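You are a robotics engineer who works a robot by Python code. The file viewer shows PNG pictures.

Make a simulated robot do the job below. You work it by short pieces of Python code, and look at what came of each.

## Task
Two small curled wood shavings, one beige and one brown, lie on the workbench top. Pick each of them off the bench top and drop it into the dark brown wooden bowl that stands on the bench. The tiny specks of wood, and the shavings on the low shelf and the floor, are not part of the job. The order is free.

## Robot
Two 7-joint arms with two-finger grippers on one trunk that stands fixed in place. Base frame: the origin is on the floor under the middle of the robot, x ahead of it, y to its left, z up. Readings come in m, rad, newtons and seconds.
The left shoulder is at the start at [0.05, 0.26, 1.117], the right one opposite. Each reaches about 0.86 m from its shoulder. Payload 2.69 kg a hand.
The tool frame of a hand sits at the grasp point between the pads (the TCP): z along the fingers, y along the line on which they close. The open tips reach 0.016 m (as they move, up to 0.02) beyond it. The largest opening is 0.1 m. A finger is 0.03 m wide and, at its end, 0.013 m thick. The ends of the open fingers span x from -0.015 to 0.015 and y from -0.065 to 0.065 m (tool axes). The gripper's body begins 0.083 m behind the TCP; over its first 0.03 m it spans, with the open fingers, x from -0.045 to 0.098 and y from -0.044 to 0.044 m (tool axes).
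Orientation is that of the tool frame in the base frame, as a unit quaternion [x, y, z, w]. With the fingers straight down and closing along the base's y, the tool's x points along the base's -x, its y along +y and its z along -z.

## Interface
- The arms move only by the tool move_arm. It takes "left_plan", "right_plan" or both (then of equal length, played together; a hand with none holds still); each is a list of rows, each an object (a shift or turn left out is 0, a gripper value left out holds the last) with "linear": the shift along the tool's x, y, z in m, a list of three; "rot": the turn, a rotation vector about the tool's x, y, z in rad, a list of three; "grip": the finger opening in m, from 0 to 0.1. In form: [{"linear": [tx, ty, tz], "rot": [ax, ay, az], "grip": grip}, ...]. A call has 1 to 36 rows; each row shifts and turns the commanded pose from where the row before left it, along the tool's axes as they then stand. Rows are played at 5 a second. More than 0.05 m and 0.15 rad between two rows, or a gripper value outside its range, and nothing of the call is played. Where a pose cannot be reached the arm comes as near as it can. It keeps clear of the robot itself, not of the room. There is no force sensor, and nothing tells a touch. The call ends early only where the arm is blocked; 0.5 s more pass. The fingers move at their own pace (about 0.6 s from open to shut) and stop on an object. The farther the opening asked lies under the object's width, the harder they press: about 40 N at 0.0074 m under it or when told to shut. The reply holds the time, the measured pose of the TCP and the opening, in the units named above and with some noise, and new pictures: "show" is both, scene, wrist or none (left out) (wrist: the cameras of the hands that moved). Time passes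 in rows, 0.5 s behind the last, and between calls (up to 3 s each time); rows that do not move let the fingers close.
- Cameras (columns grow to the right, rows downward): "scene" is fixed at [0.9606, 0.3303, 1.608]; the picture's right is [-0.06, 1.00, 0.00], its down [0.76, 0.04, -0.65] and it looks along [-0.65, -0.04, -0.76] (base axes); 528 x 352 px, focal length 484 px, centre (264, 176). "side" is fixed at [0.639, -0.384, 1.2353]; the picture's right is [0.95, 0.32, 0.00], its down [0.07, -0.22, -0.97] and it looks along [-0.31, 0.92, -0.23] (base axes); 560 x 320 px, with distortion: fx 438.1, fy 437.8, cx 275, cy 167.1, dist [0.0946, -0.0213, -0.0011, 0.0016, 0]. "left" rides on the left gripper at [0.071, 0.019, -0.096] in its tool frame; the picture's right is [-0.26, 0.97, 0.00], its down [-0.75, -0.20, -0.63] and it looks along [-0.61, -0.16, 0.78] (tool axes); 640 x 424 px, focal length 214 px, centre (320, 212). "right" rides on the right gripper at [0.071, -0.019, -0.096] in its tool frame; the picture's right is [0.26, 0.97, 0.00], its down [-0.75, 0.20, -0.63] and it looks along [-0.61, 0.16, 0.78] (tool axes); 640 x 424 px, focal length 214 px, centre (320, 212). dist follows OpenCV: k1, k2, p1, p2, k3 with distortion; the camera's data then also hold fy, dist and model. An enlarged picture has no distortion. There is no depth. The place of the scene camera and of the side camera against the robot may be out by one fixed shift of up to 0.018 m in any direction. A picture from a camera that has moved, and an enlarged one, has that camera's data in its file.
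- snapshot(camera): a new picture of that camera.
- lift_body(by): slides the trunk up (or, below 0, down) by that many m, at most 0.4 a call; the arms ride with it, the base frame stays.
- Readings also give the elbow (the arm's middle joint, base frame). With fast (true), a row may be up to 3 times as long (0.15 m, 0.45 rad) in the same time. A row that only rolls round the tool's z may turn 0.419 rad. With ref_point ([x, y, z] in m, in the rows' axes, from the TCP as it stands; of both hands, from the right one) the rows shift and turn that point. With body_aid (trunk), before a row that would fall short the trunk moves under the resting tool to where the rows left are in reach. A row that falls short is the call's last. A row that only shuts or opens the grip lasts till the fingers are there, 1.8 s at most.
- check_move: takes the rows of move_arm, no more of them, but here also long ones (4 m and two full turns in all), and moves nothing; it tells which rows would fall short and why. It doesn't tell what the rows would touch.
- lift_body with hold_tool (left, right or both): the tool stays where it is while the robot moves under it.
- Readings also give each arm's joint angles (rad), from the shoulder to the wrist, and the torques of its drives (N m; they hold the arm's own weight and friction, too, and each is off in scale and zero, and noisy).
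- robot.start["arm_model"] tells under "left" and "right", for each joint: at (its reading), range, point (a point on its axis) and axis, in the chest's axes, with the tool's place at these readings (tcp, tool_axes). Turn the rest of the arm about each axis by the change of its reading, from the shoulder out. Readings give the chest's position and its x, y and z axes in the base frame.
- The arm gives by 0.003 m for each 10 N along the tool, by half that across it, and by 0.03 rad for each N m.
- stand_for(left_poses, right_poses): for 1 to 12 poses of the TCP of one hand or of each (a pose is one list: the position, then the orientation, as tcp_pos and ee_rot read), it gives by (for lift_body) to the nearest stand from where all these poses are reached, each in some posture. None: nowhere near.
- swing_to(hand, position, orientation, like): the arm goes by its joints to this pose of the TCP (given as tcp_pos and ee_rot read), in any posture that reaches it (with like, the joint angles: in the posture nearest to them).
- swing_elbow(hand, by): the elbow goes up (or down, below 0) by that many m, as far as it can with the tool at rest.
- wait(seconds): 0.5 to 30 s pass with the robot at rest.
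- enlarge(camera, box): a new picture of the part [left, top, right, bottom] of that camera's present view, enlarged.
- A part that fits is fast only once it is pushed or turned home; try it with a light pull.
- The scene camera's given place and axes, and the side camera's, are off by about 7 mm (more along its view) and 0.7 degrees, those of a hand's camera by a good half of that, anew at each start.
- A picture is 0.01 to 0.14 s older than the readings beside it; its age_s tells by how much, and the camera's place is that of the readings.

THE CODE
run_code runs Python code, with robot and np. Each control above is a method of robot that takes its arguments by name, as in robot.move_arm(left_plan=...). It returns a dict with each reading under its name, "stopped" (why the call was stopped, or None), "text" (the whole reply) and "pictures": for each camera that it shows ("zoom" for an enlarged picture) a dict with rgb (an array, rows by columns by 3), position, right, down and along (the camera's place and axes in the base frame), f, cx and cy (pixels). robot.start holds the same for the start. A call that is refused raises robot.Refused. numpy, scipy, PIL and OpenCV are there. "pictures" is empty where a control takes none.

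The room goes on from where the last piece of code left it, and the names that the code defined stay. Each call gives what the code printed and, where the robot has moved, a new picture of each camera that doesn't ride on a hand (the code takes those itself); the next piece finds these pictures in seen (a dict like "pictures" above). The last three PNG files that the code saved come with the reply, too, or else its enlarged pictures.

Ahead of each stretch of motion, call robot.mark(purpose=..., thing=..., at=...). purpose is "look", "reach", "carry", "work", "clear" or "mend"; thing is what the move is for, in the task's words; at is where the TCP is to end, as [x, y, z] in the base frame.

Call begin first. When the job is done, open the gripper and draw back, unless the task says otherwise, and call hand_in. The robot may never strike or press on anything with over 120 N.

Request:
begin()

```text
The code runs in /workdir/runs/start0.
time: 0.0
left_tcp_pos: [0.3638, 0.4671, 1.1537]
left_ee_rot: [0.0, 1.0, 0.0, 0.0]
left_width: 0.1
left_joint angles: [0.07, 2.136, 0.22, 1.751, 2.187, -1.724, 0.272]
left_joint torques: [8.27, 8.24, 7.76, -5.32, 0.08, -0.02, 0.05]
left_elbow: [0.055, 0.5367, 1.298]
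right_tcp_pos: [0.445, 0.0112, 1.1437]
right_ee_rot: [0.0, 1.0, 0.0, 0.0]
right_width: 0.1
right_joint angles: [1.977, 0.115, -1.395, 1.347, -1.211, 1.864, -1.82]
right_joint torques: [14.8, 3.27, 6.25, -3.38, 0.06, 0.02, 0.06]
right_elbow: [0.3507, -0.2778, 1.2534]
trunk travel left (down, up): [-0.175, 0.148]
chest position: [-0.0005, -0.0007, 1.1169]
chest axes: [[1.0, 0.0004, 0.0], [-0.0004, 1.0, 0.0], [0.0, 0.0, 1.0]]
at 0 s; pictures: scene, side
```

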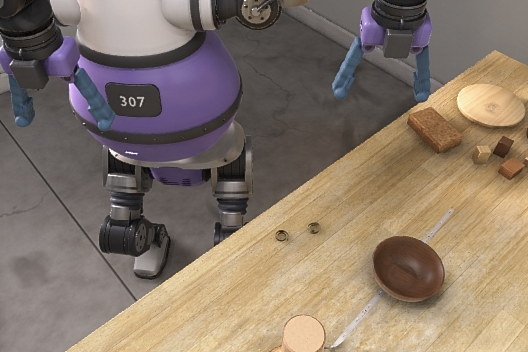

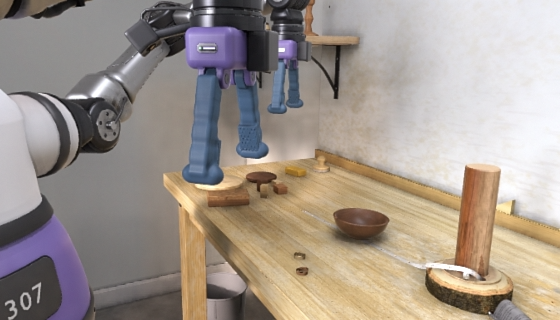

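```python
import numpy as np
from PIL import Image
print(robot.start.keys())
for k,v in robot.start['pictures'].items():
    print(k,{a:b for a,b in v.items() if a!='rgb'})
z1=robot.enlarge(camera='scene',box=[258,200,338,254])
z2=robot.enlarge(camera='side',box=[260,240,345,290])
z3=robot.enlarge(camera='scene',box=[350,200,470,320])
print({a:b for a,b in z1['pictures']['zoom'].items() if a!='rgb'}, z1['pictures']['zoom']['rgb'].shape)
print({a:b for a,b in z2['pictures']['zoom'].items() if a!='rgb'}, z2['pictures']['zoom']['rgb'].shape)
print({a:b for a,b in z3['pictures']['zoom'].items() if a!='rgb'}, z3['pictures']['zoom']['rgb'].shape)
```

```text
dict_keys(['stopped', 'text', 'time', 'left_tcp_pos', 'left_ee_rot', 'left_width', 'left_joint angles', 'left_joint torques', 'left_elbow', 'right_tcp_pos', 'right_ee_rot', 'right_width', 'right_joint angles', 'right_joint torques', 'right_elbow', 'trunk travel left (down, up)', 'chest position', 'chest axes', 'pictures', 'arm_model'])
scene {'position': array([0.9606, 0.3303, 1.608 ]), 'right': array([-0.0574,  0.9983,  0.    ]), 'down': array([ 0.755 ,  0.0434, -0.6543]), 'along': array([-0.6532, -0.0376, -0.7562]), 'f': 483.6, 'cx': 264.0, 'cy': 176.0, 'age_s': 0.075}
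right {'position': array([ 0.374 , -0.0067,  1.2416]), 'right': array([-2.612e-01,  9.653e-01, -3.000e-04]), 'down': array([0.7497, 0.2031, 0.6298]), 'along': array([ 0.6081,  0.1642, -0.7767]), 'f': 213.9, 'cx': 320.0, 'cy': 212.0, 'age_s': 0.016}
left {'position': array([0.293 , 0.4857, 1.249 ]), 'right': array([0.2567, 0.9665, 0.0014]), 'down': array([ 0.7513, -0.2006,  0.6287]), 'along': array([ 0.608 , -0.1603, -0.7776]), 'f': 213.9, 'cx': 320.0, 'cy': 212.0, 'age_s': 0.037}
side {'position': array([ 0.639 , -0.384 ,  1.2353]), 'right': array([0.9479, 0.3185, 0.    ]), 'down': array([ 0.0739, -0.2201, -0.9727]), 'along': array([-0.3097,  0.922 , -0.2322]), 'f': 438.1, 'cx': 275.0, 'cy': 167.1, 'fy': 437.8, 'dist': array([ 0.0946, -0.0213, -0.0011,  0.0016,  0.    ]), 'model': 'radial', 'age_s': 0.084}
{'position': array([0.9606, 0.3303, 1.608 ]), 'right': array([-0.0574,  0.9983,  0.    ]), 'down': array([ 0.755 ,  0.0434, -0.6543]), 'along': array([-0.6532, -0.0376, -0.7562]), 'f': 3152.1, 'cx': 42.4, 'cy': -156.4, 'age_s': 0.075} (352, 528, 3)
{'position': array([ 0.639 , -0.384 ,  1.2353]), 'right': array([0.9479, 0.3185, 0.    ]), 'down': array([ 0.0739, -0.2201, -0.9727]), 'along': array([-0.3097,  0.922 , -0.2322]), 'f': 2811.3, 'cx': 104.6, 'cy': -466.2, 'age_s': 0.084} (318, 560, 3)
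{'position': array([0.9606, 0.3303, 1.608 ]), 'right': array([-0.0574,  0.9983,  0.    ]), 'down': array([ 0.755 ,  0.0434, -0.6543]), 'along': array([-0.6532, -0.0376, -0.7562]), 'f': 1418.4, 'cx': -164.3, 'cy': -70.4, 'age_s': 0.075} (352, 528, 3)
at 0 s; pictures: 002_zoom.png, 003_zoom.png, 004_zoom.png
```

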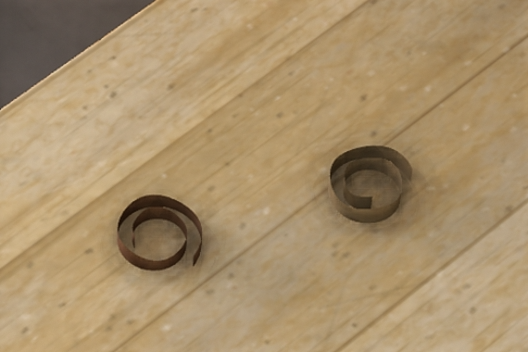

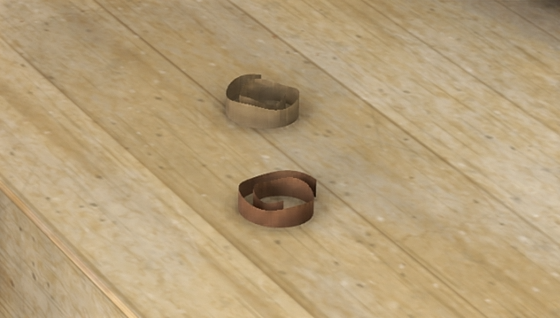

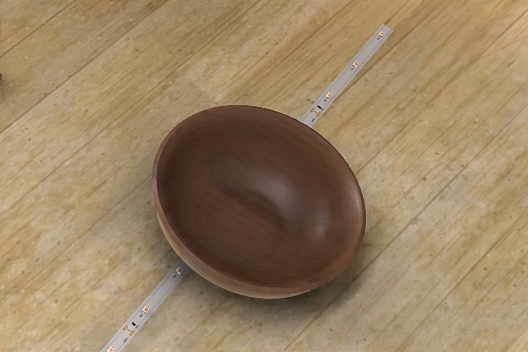

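```python
def ray(p,u,v):
    d=p['along']+p['right']*(u-p['cx'])/p['f']+p['down']*(v-p['cy'])/p.get('fy',p['f'])
    return np.array(p['position']),d/np.linalg.norm(d)
def tri(*rs):
    A=np.zeros((3,3));b=np.zeros(3)
    for o,d in rs:
        M=np.eye(3)-np.outer(d,d);A+=M;b+=M@o
    x=np.linalg.solve(A,b)
    return x,[float(np.linalg.norm((np.eye(3)-np.outer(d,d))@(x-o))) for o,d in rs]
def onz(p,u,v,z):
    o,d=ray(p,u,v);return o+d*(z-o[2])/d[2]
def proj(p,X):
    r=np.array(X)-p['position'];z=r@p['along']
    return np.array([p['cx']+p['f']*(r@p['right'])/z,p['cy']+p.get('fy',p['f'])*(r@p['down'])/z])
Z1=z1['pictures']['zoom'];Z2=z2['pictures']['zoom'];Z3=z3['pictures']['zoom']
print('brown',tri(ray(Z1,160,233),ray(Z2,277,199)))
print('beige',tri(ray(Z1,371,184),ray(Z2,262,102)))
z4=robot.enlarge(camera='side',box=[315,190,405,250]);Z4=z4['pictures']['zoom']
for c in ['left','right']:
    s=robot.snapshot(camera=c)['pictures'][c]
    Image.fromarray(s['rgb']).save(c+'.png')
Image.fromarray(Z4['rgb']).save('z4.png')
print({a:b for a,b in Z4.items() if a!='rgb'})
print(robot.start['arm_model'])
```

```text
brown (array([0.45296917, 0.33507569, 0.85915089]), [0.003973137950341467, 0.00397313795034153])
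beige (array([0.43223584, 0.39518344, 0.85945805]), [0.004455433822523082, 0.004455433822523152])
{'position': array([ 0.639 , -0.384 ,  1.2353]), 'right': array([0.9479, 0.3185, 0.    ]), 'down': array([ 0.0739, -0.2201, -0.9727]), 'along': array([-0.3097,  0.922 , -0.2322]), 'f': 2325.3, 'cx': -167.5, 'cy': -120.7, 'age_s': 0.084}
{'left': {'at': [0.07034, 2.13611, 0.22009, 1.75022, 2.18672, -1.72456, 0.27245], 'range': [[-1.15192, 2.96706], [-0.40143, 2.56563], [-2.56563, 2.56563], [0.03491, 2.51327], [-2.86234, 2.86234], [-2.00713, 2.00713], [-3.00197, 3.00197]], 'point': [[0.05, 0.1914, 0.0], [0.05, 0.26, 0.0], [0.0463, 0.3436, 0.0529], [0.0568, 0.5363, 0.1814], [0.1569, 0.5253, 0.2085], [0.3641, 0.4675, 0.2418], [0.364, 0.4675, 0.1868]], 'axis': [[0.0, -1.0, 0.0], [0.9975, 0.0, 0.0703], [0.0376, -0.8444, -0.5344], [0.2757, 0.5228, -0.8067], [-0.9518, 0.2658, -0.1531], [-0.2689, -0.9632, 0.0001], [0.0001, 0.0, 1.0]], 'slides': [False, False, False, False, False, False, False], 'tcp': [0.364, 0.4675, 0.0368], 'tool_axes': [[-1.0, -0.0001, 0.0001], [-0.0001, 1.0, 0.0], [-0.0001, 0.0, -1.0]]}, 'right': {'at': [1.97746, 0.11554, -1.39417, 1.34739, -1.21056, 1.86314, -1.8202], 'range': [[-1.15192, 2.96706], [-0.40143, 2.56563], [-2.56563, 2.56563], [0.03491, 2.51327], [-2.86234, 2.86234], [-2.00713, 2.00713], [-3.00197, 3.00197]], 'point': [[0.05, -0.1914, 0.0], [0.05, -0.26, 0.0], [0.1403, -0.2714, 0.0389], [0.3518, -0.2785, 0.1338], [0.3936, -0.1901, 0.17], [0.4449, 0.0119, 0.2327], [0.4449, 0.0119, 0.1777]], 'axis': [[0.0, -1.0, 0.0], [0.3956, 0.0, -0.9184], [0.9123, -0.1153, 0.3929], [-0.408, -0.1745, 0.8961], [0.2361, 0.928, 0.2881], [-0.9691, 0.2465, 0.0001], [-0.0001, 0.0, -1.0]], 'slides': [False, False, False, False, False, False, False], 'tcp': [0.4449, 0.0119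, 0.0277], 'tool_axes': [[-1.0, -0.0004, 0.0001], [-0.0004, 1.0, 0.0], [-0.0001, 0.0, -1.0]]}}
at 0 s; pictures: left.png, right.png, z4.png
```

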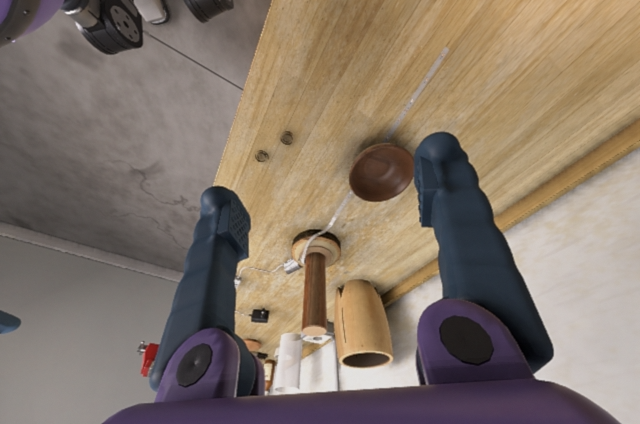

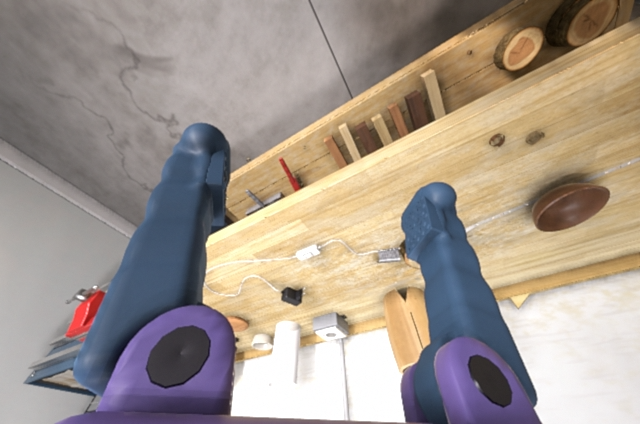

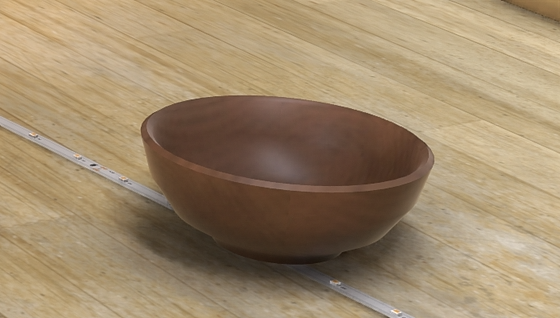

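```python
z5=robot.enlarge(camera='left',box=[240,120,306,170]);Z5=z5['pictures']['zoom']
z6=robot.enlarge(camera='right',box=[480,115,556,165]);Z6=z6['pictures']['zoom']
z7=robot.enlarge(camera='left',box=[325,130,440,210]);Z7=z7['pictures']['zoom']
for Z in (Z5,Z6,Z7): print({a:b for a,b in Z.items() if a!='rgb'},Z['rgb'].shape)
```

```text
{'position': array([0.293 , 0.4857, 1.249 ]), 'right': array([0.2567, 0.9665, 0.0014]), 'down': array([ 0.7513, -0.2006,  0.6287]), 'along': array([ 0.608 , -0.1603, -0.7776]), 'f': 1814.1, 'cx': 718.6, 'cy': 780.2, 'age_s': 0.037} (424, 640, 3)
{'position': array([ 0.374 , -0.0067,  1.2416]), 'right': array([-2.612e-01,  9.653e-01, -3.000e-04]), 'down': array([0.7497, 0.2031, 0.6298]), 'along': array([ 0.6081,  0.1642, -0.7767]), 'f': 1801.5, 'cx': -1347.4, 'cy': 818.3, 'age_s': 0.016} (424, 640, 3)
{'position': array([0.293 , 0.4857, 1.249 ]), 'right': array([0.2567, 0.9665, 0.0014]), 'down': array([ 0.7513, -0.2006,  0.6287]), 'along': array([ 0.608 , -0.1603, -0.7776]), 'f': 1133.8, 'cx': -11.2, 'cy': 434.6, 'age_s': 0.037} (424, 640, 3)
at 0 s; pictures: 008_zoom.png, 009_zoom.png, 010_zoom.png
```

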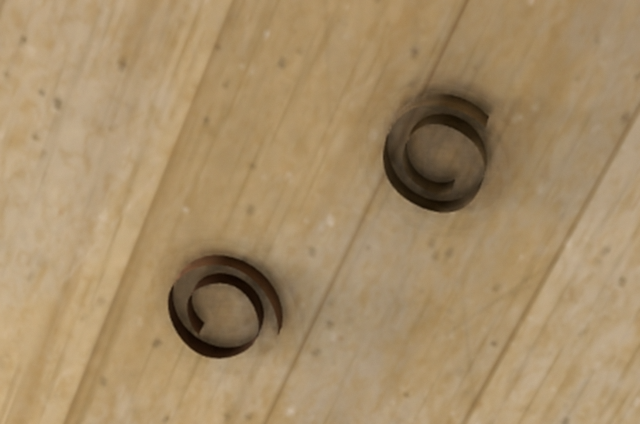

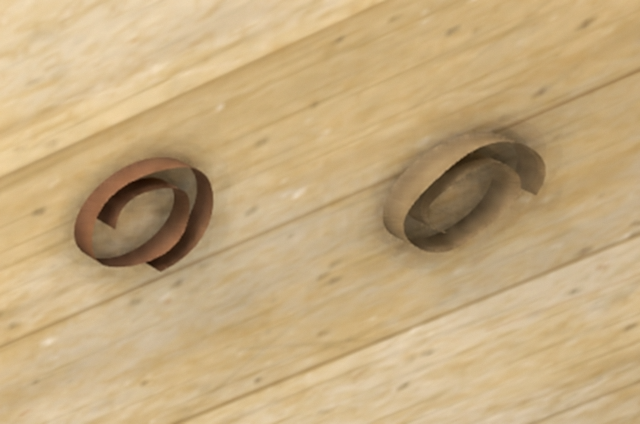

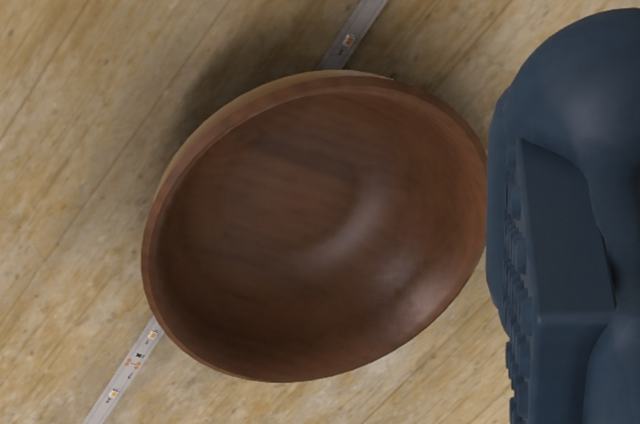

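```python
br=[ray(Z1,160,233),ray(Z2,277,199),ray(Z5,225,306),ray(Z6,144,213)]
be=[ray(Z1,371,184),ray(Z2,262,102),ray(Z5,437,153),ray(Z6,464,191)]
np.set_printoptions(precision=4,suppress=True)
for n,r in (('brown',br),('beige',be)):
    print(n,'all',tri(*r)); print(' hands',tri(r[2],r[3])); print(' scene+left',tri(r[0],r[2]),' side+left',tri(r[1],r[2]))
# bowl rim fit
from scipy.optimize import least_squares
rim={'Z3':(Z3,[(153,170),(170,129),(200,109),(240,105),(290,118),(335,150),(361,193),(366,225),(352,262),(315,283),(270,287),(220,272),(180,238),(158,200)]),
'Z4':(Z4,[(141,128),(165,106),(230,96),(300,100),(370,116),(420,138),(434,158),(415,181),(350,192),(280,189),(210,175),(160,152)]),
'Z7':(Z7,[(142,262),(160,198),(210,130),(280,88),(350,76),(420,88),(470,125),(470,262),(420,333),(350,372),(280,382),(210,367),(160,318)])}
def res(x,keys):
    c=x[:3];R=x[3];n=np.array([x[4],x[5],1]);n/=np.linalg.norm(n);o_=[]
    for k in keys:
        p,pts=rim[k]
        for u,v in pts:
            o,d=ray(p,u,v);X=o+d*((c-o)@n)/(d@n);o_.append(np.linalg.norm(X-c)-R)
    return np.array(o_)
for keys in (['Z3','Z4','Z7'],['Z3','Z4'],['Z3','Z7'],['Z4','Z7']):
    r=least_squares(res,[.55,.55,.9,.06,0,0],args=(keys,));print(keys,r.x,np.std(r.fun))
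```

```text
brown all (array([0.4407, 0.337 , 0.8548]), [0.011932473649655707, 0.009214510815746509, 0.007949864543567574, 0.013249829394587201])
 hands (array([0.4296, 0.3347, 0.8656]), [0.002365986122063243, 0.0023659861220631097])
 scene+left (array([0.4426, 0.3302, 0.8405]), [0.005228901174458601, 0.005228901174458623])  side+left (array([0.4421, 0.3343, 0.859 ]), [0.007764201993631101, 0.00776420199363117])
beige all (array([0.4196, 0.3972, 0.8557]), [0.012800118203510631, 0.009188579232817443, 0.00818112302065196, 0.014342141454190034])
 hands (array([0.4082, 0.3932, 0.8682]), [0.002672867206297475, 0.002672867206297529])
 scene+left (array([0.4214, 0.3916, 0.8392]), [0.005246734151364325, 0.00524673415136423])  side+left (array([0.4212, 0.3938, 0.86  ]), [0.007779511220871052, 0.007779511220870896])
['Z3', 'Z4', 'Z7'] [0.5228 0.5487 0.901  0.0602 0.0272 0.018 ] 0.007122963321969532
['Z3', 'Z4'] [0.5306 0.546  0.9035 0.0588 0.0463 0.0193] 0.003210329453708505
['Z3', 'Z7'] [ 0.5222  0.5503  0.8839  0.062  -0.0319  0.0769] 0.0013088388027071918
['Z4', 'Z7'] [0.5175 0.5482 0.9026 0.0608 0.0324 0.0279] 0.005693007120282934
at 0 s; pictures: none, as the robot has not moved
```

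```python
a=robot.enlarge(camera='side',box=[170,110,290,195]);ZA=a['pictures']['zoom']
b=robot.enlarge(camera='scene',box=[320,35,445,115]);ZB=b['pictures']['zoom']
c=robot.enlarge(camera='side',box=[250,60,330,120]);ZC=c['pictures']['zoom']
from PIL import ImageDraw
S=robot.start
def mark_tips(Z,tcp,name):
    im=Image.fromarray(Z['rgb']);d=ImageDraw.Draw(im)
    for y in (-.065,-.05,0,.05,.065):
        for z in (0,-.016):
            u,v=proj(Z,np.array(tcp)+[0,y,z]);d.ellipse([u-2,v-2,u+2,v+2],fill=(255,0,0))
    im.resize((im.width*2,im.height*2),Image.LANCZOS).save(name)
mark_tips(ZA,S['right_tcp_pos'],'a.png');mark_tips(ZB,S['left_tcp_pos'],'b.png');mark_tips(ZC,S['left_tcp_pos'],'c.png')
```

```text
at 0 s; pictures: a.png, b.png, c.png
```

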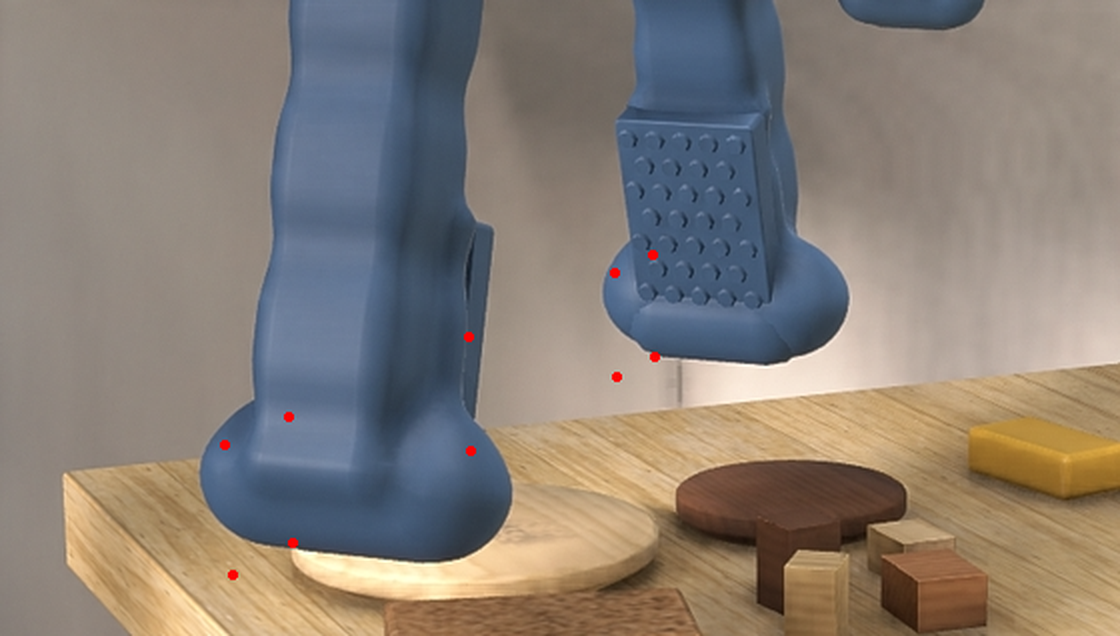

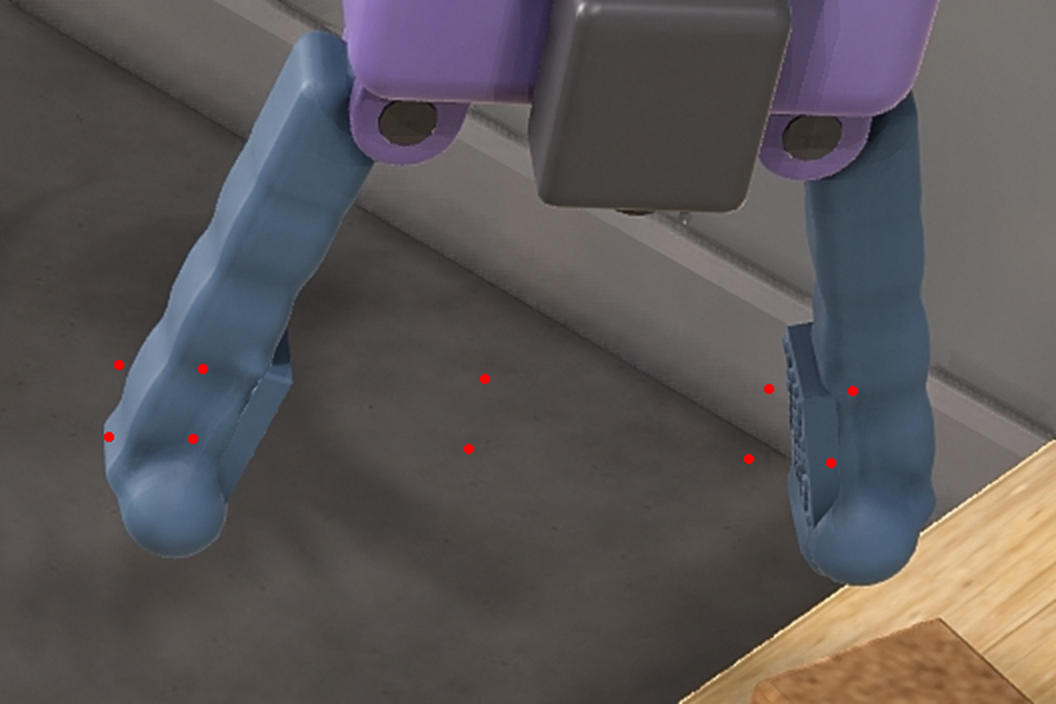

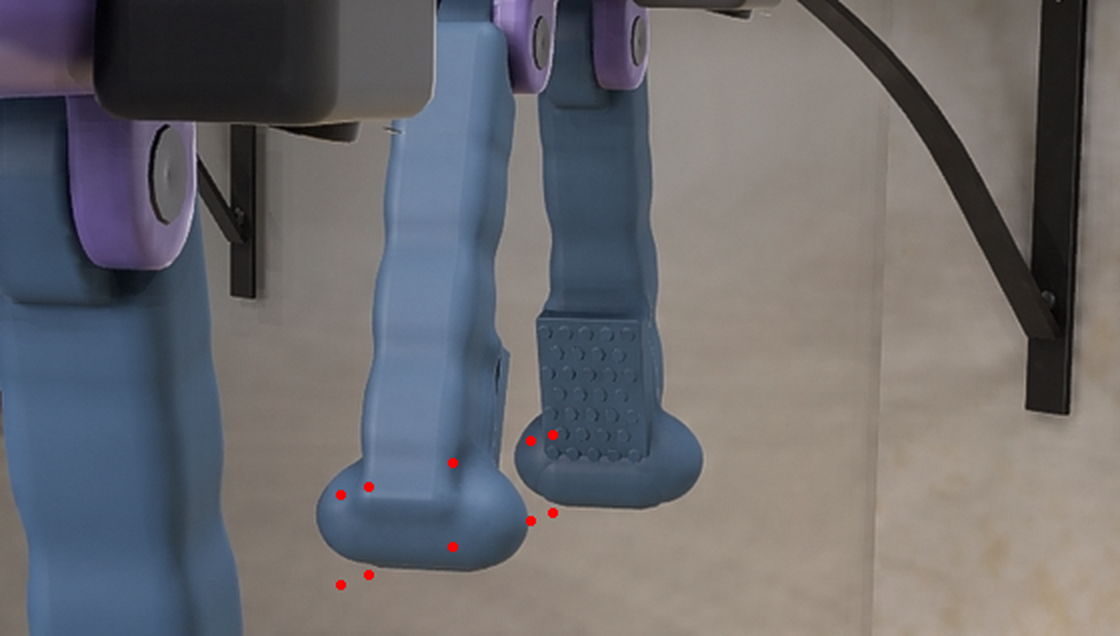

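```python
from scipy.spatial.transform import Rotation as Rot
d_=robot.enlarge(camera='scene',box=[0,70,125,150]);ZD=d_['pictures']['zoom']
e_=robot.enlarge(camera='left',box=[170,170,290,270]);ZE=e_['pictures']['zoom']
f_=robot.enlarge(camera='left',box=[385,120,505,240]);ZF=f_['pictures']['zoom']
mark_tips(ZD,S['right_tcp_pos'],'a.png')
def mark_caps(Z,pos,quat,name,yc=.0575,zc=.0085,r=.0075,h=.0075):
    im=Image.fromarray(Z['rgb']).resize((Z['rgb'].shape[1]*2,Z['rgb'].shape[0]*2),Image.LANCZOS);d=ImageDraw.Draw(im);R=Rot.from_quat(quat)
    for s in(-1,1):
        for x in (-h,h):
            C=np.array(pos)+R.apply([x,s*yc,zc]);v=C-Z['position'];D=np.linalg.norm(v);v/=D
            a=np.cross(v,[0,1,0.3]);a/=np.linalg.norm(a);b=np.cross(v,a)
            for t in np.linspace(0,2*np.pi,60):
                u,w=2*proj(Z,C-v*r*r/D+r*np.sqrt(1-r*r/D/D)*(a*np.cos(t)+b*np.sin(t)));d.ellipse([u-1,w-1,u+1,w+1],fill=(255,0,0))
    im.save(name)
mark_caps(ZE,S['left_tcp_pos'],S['left_ee_rot'],'b.png');mark_caps(ZF,S['left_tcp_pos'],S['left_ee_rot'],'c.png')
```

```text
at 0 s; pictures: a.png, b.png, c.png
```

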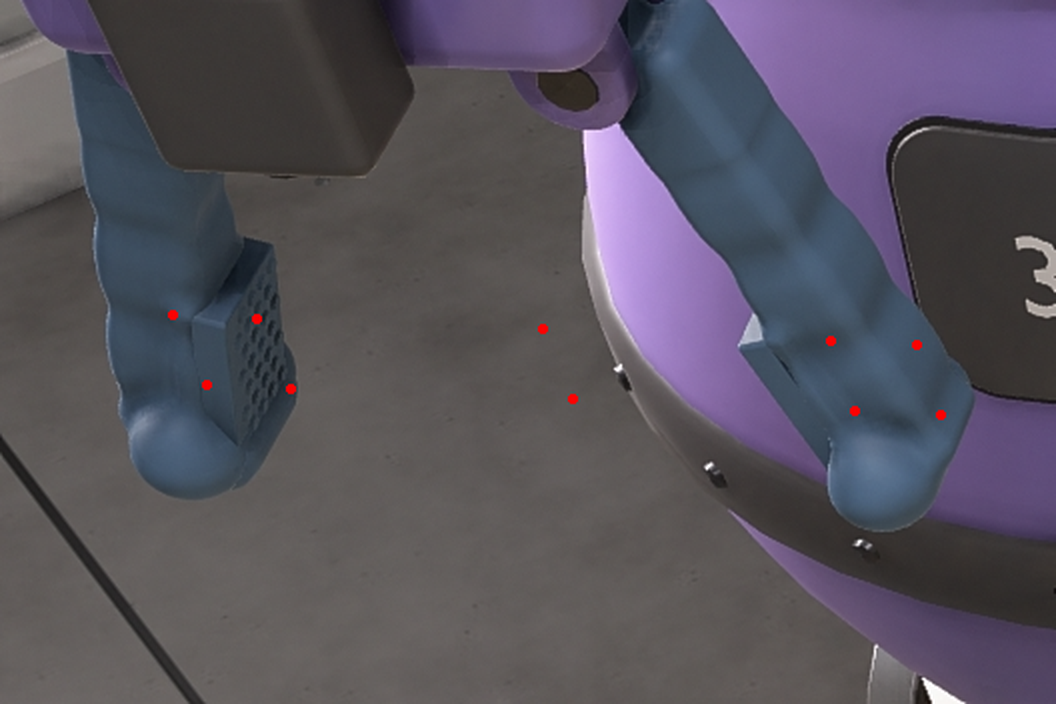

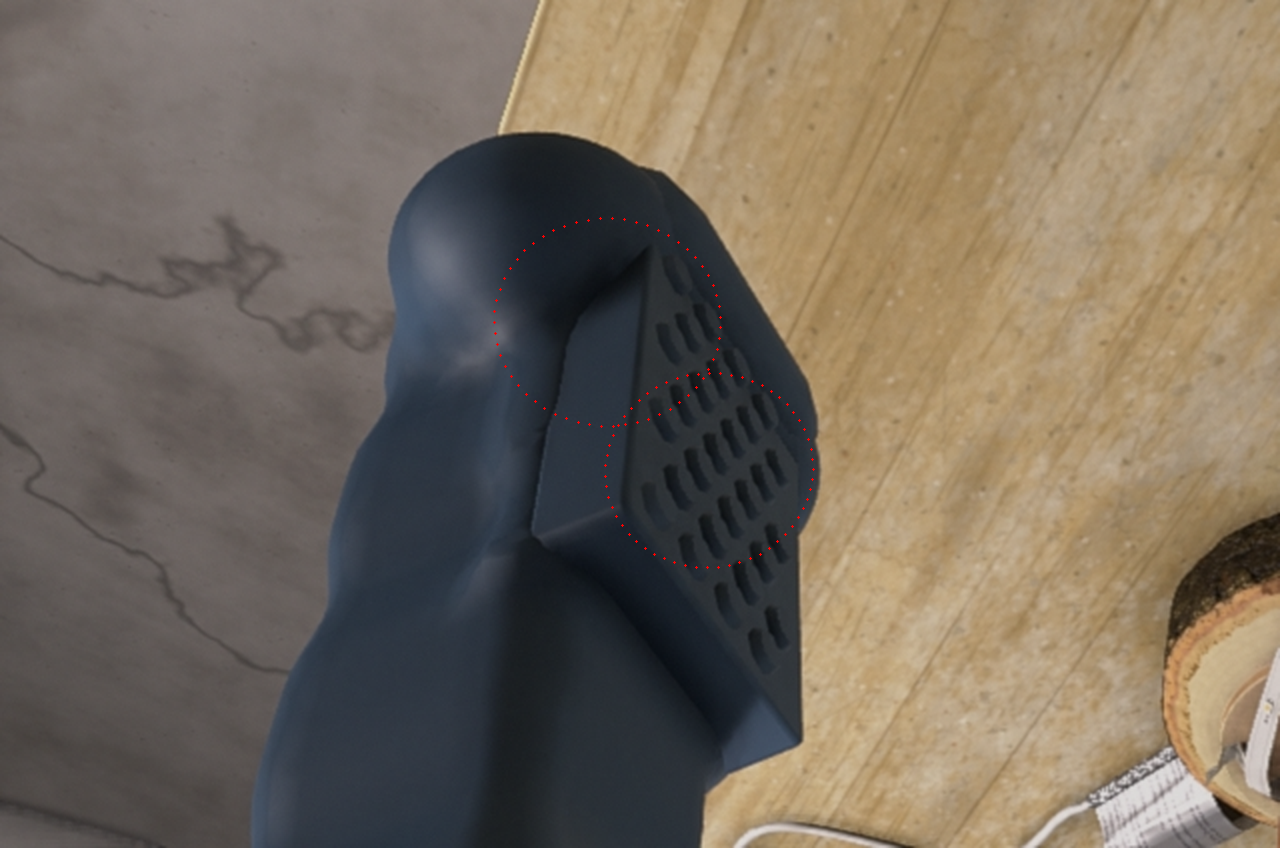

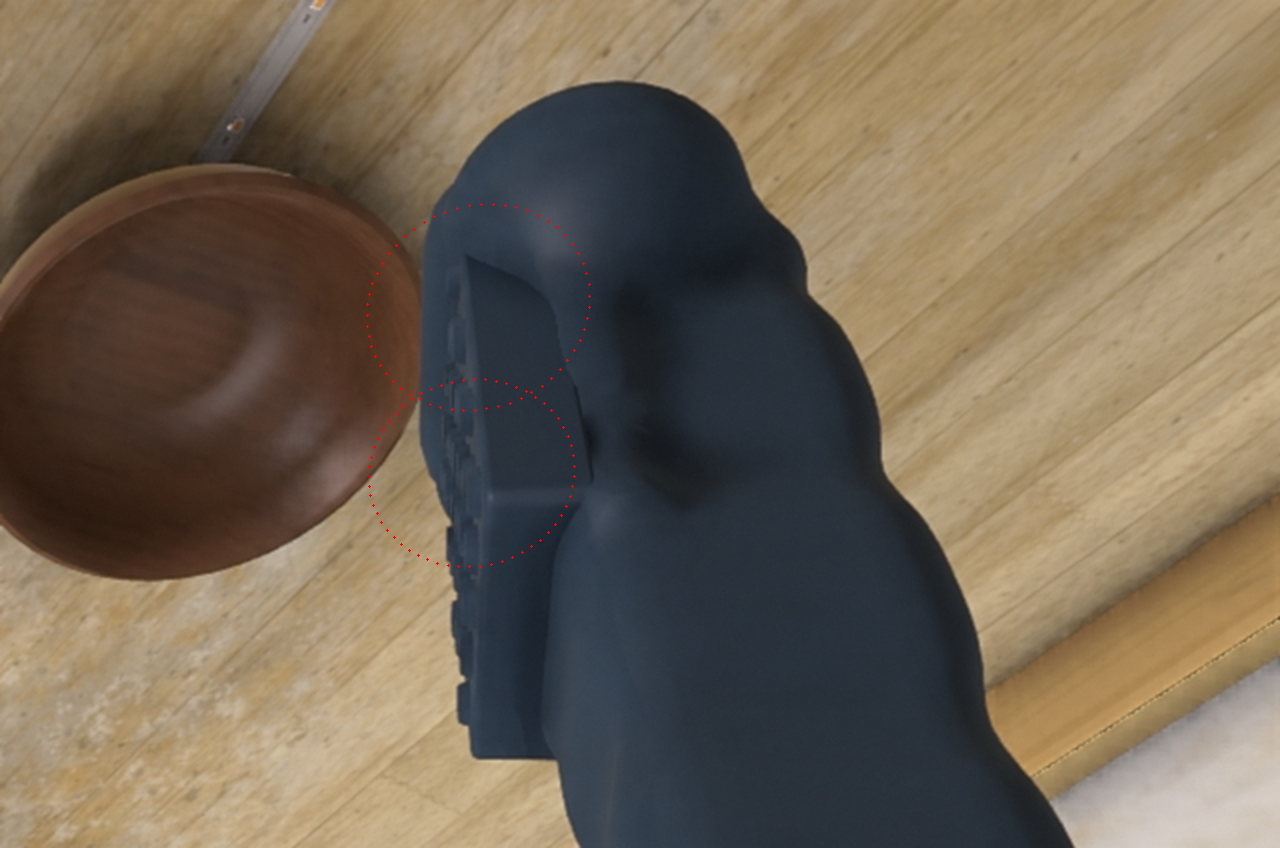

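```python
PL=(np.array(S['left_tcp_pos']),Rot.from_quat(S['left_ee_rot']));PR=(np.array(S['right_tcp_pos']),Rot.from_quat(S['right_ee_rot']))
# pad corners: (cam, picture, hand pose, sx, sy, top?, u, v) in 2x pixels
pad=[('left',ZE,PL,1,-1,1,620,508),('left',ZE,PL,-1,-1,1,801,741),('left',ZE,PL,1,-1,0,651,245),
('left',ZF,PL,1,1,1,490,493),('left',ZF,PL,-1,1,1,473,756),('left',ZF,PL,1,1,0,467,256),
('side',ZA,PR,1,1,1,616,121),('side',ZA,PR,-1,1,1,755,126),('side',ZA,PR,1,1,0,638,297),('side',ZA,PR,-1,1,0,768,304),
('side',ZC,PL,1,1,1,538,318),('side',ZC,PL,-1,1,1,641,320),('side',ZC,PL,1,1,0,547,457),('side',ZC,PL,-1,1,0,650,460),
('scene',ZB,PL,-1,1,1,805,397),('scene',ZB,PL,1,1,1,785,327),('scene',ZB,PL,-1,1,0,815,527),('scene',ZB,PL,-1,-1,1,291,381),
('scene',ZD,PR,-1,-1,1,225,322),('scene',ZD,PR,1,-1,1,272,245),('scene',ZD,PR,-1,-1,0,240,445),('scene',ZD,PR,-1,1,1,739,345)]
sil=[('left',ZE,PL,1,-1,[(390,250),(410,190),(460,149),(530,132),(600,144),(640,166)]),('left',ZE,PL,-1,-1,[(818,490),(805,528)]),
('left',ZF,PL,1,1,[(470,156),(540,101),(620,81),(690,98),(735,145),(750,185)]),
('side',ZA,PR,1,-1,[(200,480),(215,435),(215,520)]),('side',ZA,PR,-1,-1,[(512,490),(495,535),(450,560),(495,445)]),
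('side',ZA,PR,1,1,[(603,292),(612,262),(615,322)]),('side',ZA,PR,-1,1,[(849,298),(835,335),(830,255),(800,355)]),
('side',ZC,PL,1,-1,[(317,513),(330,480),(335,548)]),('side',ZC,PL,-1,-1,[(527,515),(510,553),(470,571)]),
('side',ZC,PL,1,1,[(515,458),(527,428),(530,490)]),('side',ZC,PL,-1,1,[(703,458),(690,428),(685,495)]),
('scene',ZB,PL,-1,-1,[(122,515),(140,547),(172,557),(210,543),(226,510)]),('scene',ZB,PL,-1,1,[(822,568),(862,585),(900,572),(917,540)]),
('scene',ZD,PR,-1,-1,[(129,450),(148,485),(190,499),(225,491)]),('scene',ZD,PR,-1,1,[(829,485),(845,517),(882,531),(920,517),(936,485)])]
pts={'brown':[('scene',Z1,160,233),('side',Z2,277,199),('left',Z5,225,306),('right',Z6,144,213)],
     'beige':[('scene',Z1,371,184),('side',Z2,262,102),('left',Z5,437,153),('right',Z6,464,191)]}
CAMS=['scene','side','left','right']
def corr(cam,p,x):
    i=CAMS.index(cam);e=x[3+6*i:9+6*i];B=np.array([p['right'],p['down'],p['along']]).T
    U,_,Vt=np.linalg.svd(B);B=U@Vt
    q=dict(p);q['position']=p['position']+B@e[:3]+(x[:3] if i<2 else 0)
    B2=B@Rot.from_rotvec(e[3:]).as_matrix();q['right'],q['down'],q['along']=B2.T
    return q
def err(q,X,u,v):
    return (proj(q,X)-[u,v])/q['f']*((X-q['position'])@q['along'])
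def prior(x):
    r=list(x[:3]/.009)
    for i in range(4):
        k=1 if i<2 else .55;e=x[3+6*i:9+6*i]
        r+=list(e[:3]/(k*np.array([.0035,.0035,.006])))+list(e[3:]/(k*.007))
    return r
def resid(x,parts=False):
    r=prior(x);a,yt,zt,yb,zb,h,yc,zc,rad=x[27:36];r1=[];r2=[];r3=[]
    for cam,Z,P,sx,sy,top,u,v in pad:
        X=P[0]+P[1].apply([sx*a,sy*(yt if top else yb),zt if top else zb]);r1+=list(err(corr(cam,Z,x),X,u/2,v/2)/(.0003 if cam=='left' else .0007))
    for cam,Z,P,sx,sy,L in sil:
        C=P[0]+P[1].apply([sx*h,sy*yc,zc]);q=corr(cam,Z,x)
        for u,v in L:
            o,d=ray(q,u/2,v/2);r2.append((np.linalg.norm(np.cross(C-o,d))-rad)/(.0004 if cam=='left' else .0008))
    for j,(n,L) in enumerate(pts.items()):
        X=x[36+3*j:39+3*j]
        for cam,Z,u,v in L:r3+=list(err(corr(cam,Z,x),X,u,v)/.0008)
    r.append((zc+rad-.016)/.001);r.append((x[38]-x[41])/.0007)
    if parts:return r,r1,r2,r3
    return np.array(r+r1+r2+r3)
x0=np.r_[np.zeros(27),.009,.047,-.012,.052,.008,.007,.06,.008,.008,.435,.335,.86,.414,.394,.86]
sol=least_squares(resid,x0,x_scale=.001);X=sol.x
sd=np.sqrt(np.diag(np.linalg.inv(sol.jac.T@sol.jac)))
print('shift',X[:3]);[print(c,X[3+6*i:9+6*i]) for i,c in enumerate(CAMS)]
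print('geom',X[27:36],sd[27:36]);print('brown',X[36:39],sd[36:39],'beige',X[39:42])
for r in resid(X,True):print(np.round(r,1))
rim0=dict(rim)
rim={'Z3':(corr('scene',Z3,X),rim0['Z3'][1]),'Z4':(corr('side',Z4,X),rim0['Z4'][1]),'Z7':(corr('left',Z7,X),rim0['Z7'][1])}
r=least_squares(res,[.55,.55,.9,.06,0,0],args=(['Z3','Z4','Z7'],));print('rim',r.x,np.std(r.fun))
```

```text
shift [-0.0122  0.0009 -0.0025]
scene [ 0.0008  0.0016  0.0008  0.011  -0.007  -0.0067]
side [-0.0029 -0.0009 -0.0001 -0.0016  0.002  -0.0033]
left [-0.0022  0.003   0.0055 -0.0003  0.0018 -0.0042]
right [-0.0021  0.002   0.0084 -0.0046 -0.0074  0.0016]
geom [ 0.0104  0.0431 -0.0214  0.0513  0.0059  0.0101  0.0599  0.0067  0.0091] [0.0001 0.0002 0.0009 0.0003 0.001  0.0004 0.0002 0.0009 0.0002]
brown [0.4384 0.3305 0.8615] [0.0009 0.0007 0.0014] beige [0.4174 0.3899 0.8619]
[-1.4  0.1 -0.3  0.2  0.5  0.1  1.6 -1.  -1.  -0.8 -0.3 -0.  -0.2  0.3
 -0.5 -1.1  1.5  1.7 -0.1  0.5 -1.1 -1.1  1.1  2.5 -1.2 -1.9  0.4 -0.2
 -0.5]
[ 0.8 -0.3 -0.5  0.6 -0.   0.  -0.1  0.2  0.6 -0.  -0.7 -0.8 -0.  -0.
 -1.3  0.4  0.5 -0.5  0.3 -0.1 -0.2  0.3 -0.6  0.4  0.2 -0.5 -0.6 -0.4
 -0.3  0.6  0.5 -0.3 -0.1  0.3  0.4 -0.5 -0.2  0.4  0.2 -0.5 -0.8  0.2
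  0.   0.3]
[-0.   0.5  0.3  0.1  0.3  0.6  0.3  0.   0.1 -0.5 -0.1  0.2  0.1  0.4
  0.1 -0.5  0.2  0.2  0.1 -0.4 -0.4  0.2 -0.2 -0.2  0.1 -0.1 -0.1 -0.5
  0.1 -0.  -0.7 -0.4 -0.8  0.3  0.3 -0.3  0.2 -0.2 -0.4 -0.2  0.1  0.4
  0.1  0.2 -0.1 -0.2 -0.2  0.2 -0.1  0.1  0.3 -0.2  0.  -0.5  0.  -0.2
 -0.5 -0.7]
[-0.1 -0.3  0.2 -0.1 -0.2  0.1  0.2  0.3 -0.4 -0.6 -0.   0.2  0.9 -0.5
 -0.6  0.1]
rim [0.5135 0.5418 0.9032 0.0592 0.0328 0.0251] 0.0011413133964759338
at 0 s; pictures: none, as the robot has not moved
```

```python
DOWN=Rot.from_quat([0,1,0,0])
def yawR(deg):return Rot.from_euler('z',deg,degrees=True)*DOWN
cmd={'p':np.array(S['left_tcp_pos']),'R':DOWN,'g':0.1}
def bez(P,t):
    P=[np.array(p,float) for p in P]
    while len(P)>1:P=[(1-t)*a+t*b for a,b in zip(P[:-1],P[1:])]
    return P[0]
def plan(ctrl,R1=None,g1=None,n=10,gspan=(0,1),start=None):
    st=start or cmd;p0,R0,g0=st['p'],st['R'],st['g']
    R1=R0 if R1 is None else R1;g1=g0 if g1 is None else g1
    P=[p0]+list(ctrl);ts=np.linspace(0,1,400);C=np.array([bez(P,t) for t in ts])
    L=np.r_[0,np.cumsum(np.linalg.norm(np.diff(C,axis=0),axis=1))]
    rv=(R0.inv()*R1).as_rotvec();rows=[];p,R=p0,R0
    for i in range(1,n+1):
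        u=i/n;s=.5-.5*np.cos(np.pi*u)
        pn=np.array([np.interp(s*L[-1],L,C[:,k]) for k in range(3)]) if L[-1]>0 else p0
        Rn=R0*Rot.from_rotvec(rv*s)
        gs=np.clip((u-gspan[0])/(gspan[1]-gspan[0]),0,1)
        rows.append({'linear':R.inv().apply(pn-p).tolist(),'rot':(R.inv()*Rn).as_rotvec().tolist(),'grip':float(g0+(g1-g0)*gs)})
        p,R=pn,Rn
    return rows,{'p':p,'R':R,'g':g1}
def show(r):
    print('stopped',r['stopped'],'t',r['time'],'tcp',r['left_tcp_pos'],'rot',r['left_ee_rot'],'w',r['left_width'])
    print(' q',r['left_joint angles'],'tau',r['left_joint torques'],'elbow',r['left_elbow'],'chest',r['chest position'])
RG=yawR(-25)
beige=X[39:42].copy();brown=X[36:39].copy();bowl=np.array([.5135,.5418,.903])
pre=np.array([beige[0],beige[1],.915])
rows,end=plan([[beige[0],beige[1],1.0],pre],RG,.05,n=11,gspan=(.1,.7))
print(max(np.linalg.norm(r['linear']) for r in rows))
seq=list(rows);st=end
for tgt in ([beige[0],beige[1],.877],[beige[0],beige[1],.95],[bowl[0],bowl[1],.95],[bowl[0],bowl[1],.9],[bowl[0],bowl[1],.95],[brown[0],brown[1],.95],[brown[0],brown[1],.877]):
    r_,st=plan([tgt],n=1,start=st);seq+=r_
print(robot.check_move(left_plan=seq)['text'])
```

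```text
0.03689479718369674
every row is in reach
at 0 s; pictures: scene, side
```

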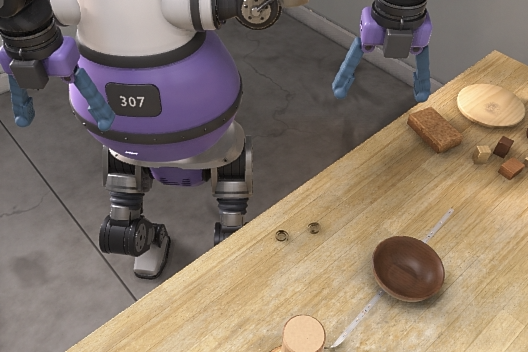

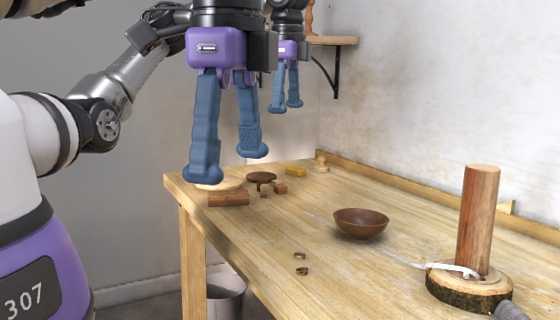

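```python
pre=np.array([beige[0],beige[1],.905])
rows,end=plan([[beige[0],beige[1],1.0],pre],RG,.05,n=11,gspan=(.1,.7))
robot.mark(purpose='reach',thing='beige wood shaving',at=[float(beige[0]),float(beige[1]),.878])
r1=robot.move_arm(left_plan=rows,show='wrist');cmd=end;show(r1)
Image.fromarray(r1['pictures']['left']['rgb']).save('w.png')
def zoom_at(cam,Xw,half,base=None):
    p=robot.snapshot(camera=cam)['pictures'][cam];u,v=proj(corr(cam,p,X),np.array(Xw))
    asp=p['rgb'].shape[1]/p['rgb'].shape[0]
    return robot.enlarge(camera=cam,box=[int(u-half*asp),int(v-half),int(u+half*asp),int(v+half)])['pictures']['zoom']
def save2(Z,name):Image.fromarray(Z['rgb']).resize((Z['rgb'].shape[1]*2,Z['rgb'].shape[0]*2),Image.LANCZOS).save(name)
A_side=zoom_at('side',beige+[0,0,.012],28);A_scene=zoom_at('scene',beige+[0,0,.015],30)
save2(A_side,'a.png');save2(A_scene,'b.png')
```

```text
stopped None t 2.7 tcp [0.4167, 0.3889, 0.9061] rot [0.216, 0.976, -0.001, -0.001] w 0.0495
 q [-0.611, 2.149, 0.321, 1.979, 1.901, -1.073, 0.155] tau [13.42, 5.81, 7.95, -3.06, 0.22, -0.01, 0.13] elbow [0.1718, 0.5294, 1.2568] chest [-0.0006, -0.0005, 1.1169]
at 3 s; pictures: scene, side, w.png, a.png, b.png
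```

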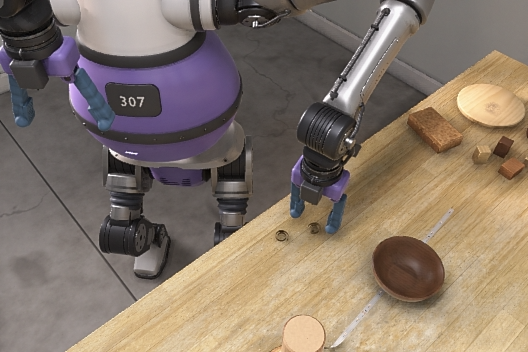

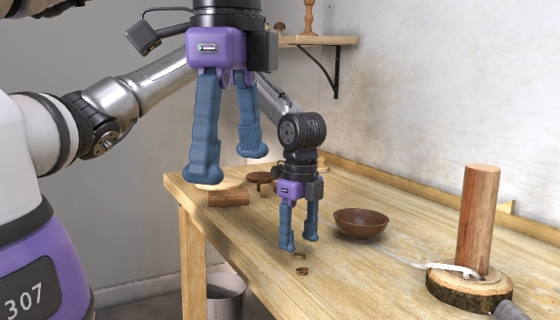

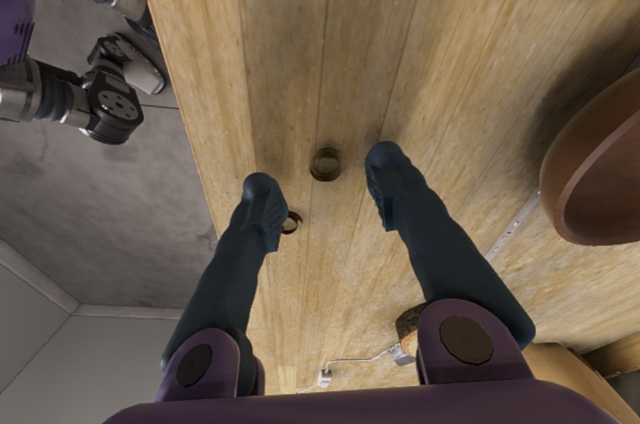

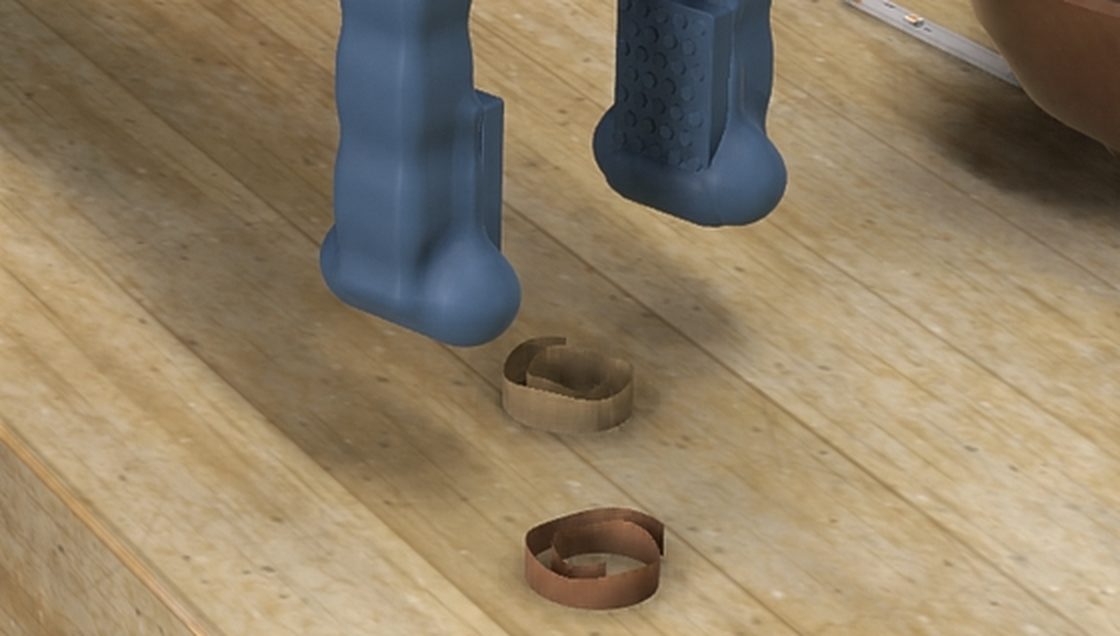

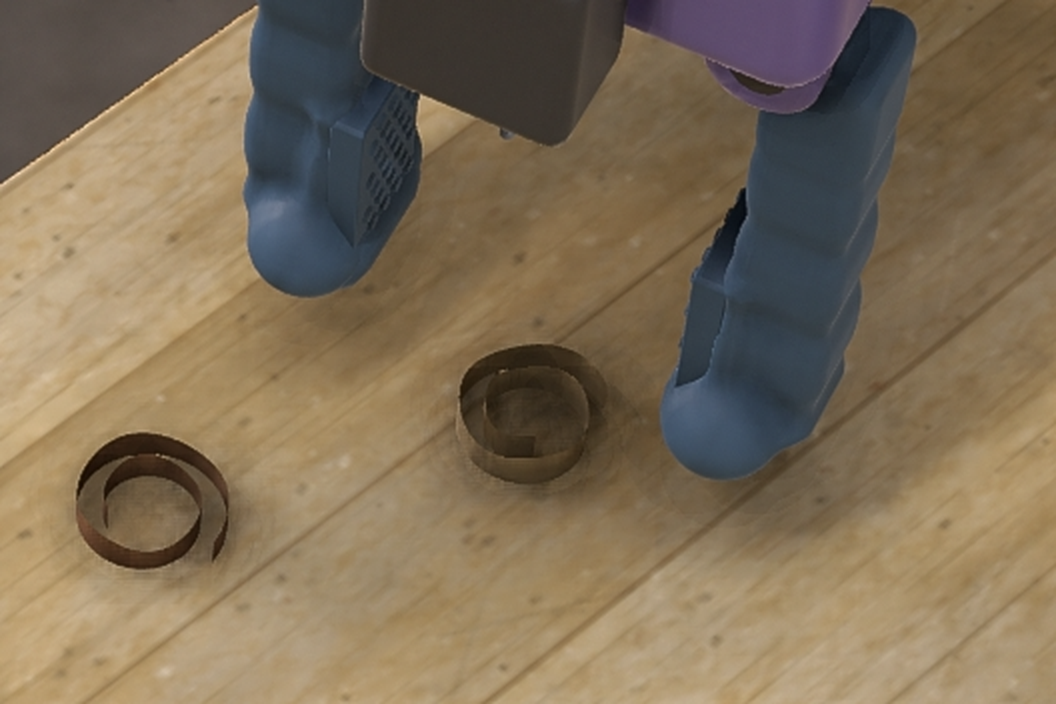

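```python
A_l=robot.enlarge(camera='left',box=[235,120,415,240])['pictures']['zoom'];save2(A_l,'a.png')
A_l2=robot.enlarge(camera='left',box=[286,138,366,191])['pictures']['zoom'];save2(A_l2,'b.png')
for Z in (A_l,A_l2,A_side,A_scene):print({a:b for a,b in Z.items() if a!='rgb'})
print(proj(corr('left',A_l2,X),beige)*2)
rr=robot.snapshot(camera='left');print(rr['text'])
```

```text
{'position': array([0.3622, 0.4366, 1.0013]), 'right': array([ 0.6425,  0.7662, -0.0017]), 'down': array([ 0.5963, -0.4986,  0.6292]), 'along': array([ 0.4813, -0.4053, -0.7772]), 'f': 755.9, 'cx': 302.3, 'cy': 325.1, 'age_s': 0.038}
{'position': array([0.3622, 0.4366, 1.0013]), 'right': array([ 0.6425,  0.7662, -0.0017]), 'down': array([ 0.5963, -0.4986,  0.6292]), 'along': array([ 0.4813, -0.4053, -0.7772]), 'f': 1711.4, 'cx': 272.0, 'cy': 592.0, 'age_s': 0.038}
{'position': array([ 0.639 , -0.384 ,  1.2353]), 'right': array([0.9479, 0.3185, 0.    ]), 'down': array([ 0.0739, -0.2201, -0.9727]), 'along': array([-0.3097,  0.922 , -0.2322]), 'f': 2501.7, 'cx': 143.8, 'cy': -312.6, 'age_s': 0.052}
{'position': array([0.9606, 0.3303, 1.608 ]), 'right': array([-0.0574,  0.9983,  0.    ]), 'down': array([ 0.755 ,  0.0434, -0.6543]), 'along': array([-0.6532, -0.0376, -0.7562]), 'f': 2836.9, 'cx': -29.3, 'cy': -99.7, 'age_s': 0.11}
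[589.2513 388.6758]
taken
at 3 s; pictures: a.png, b.png
```

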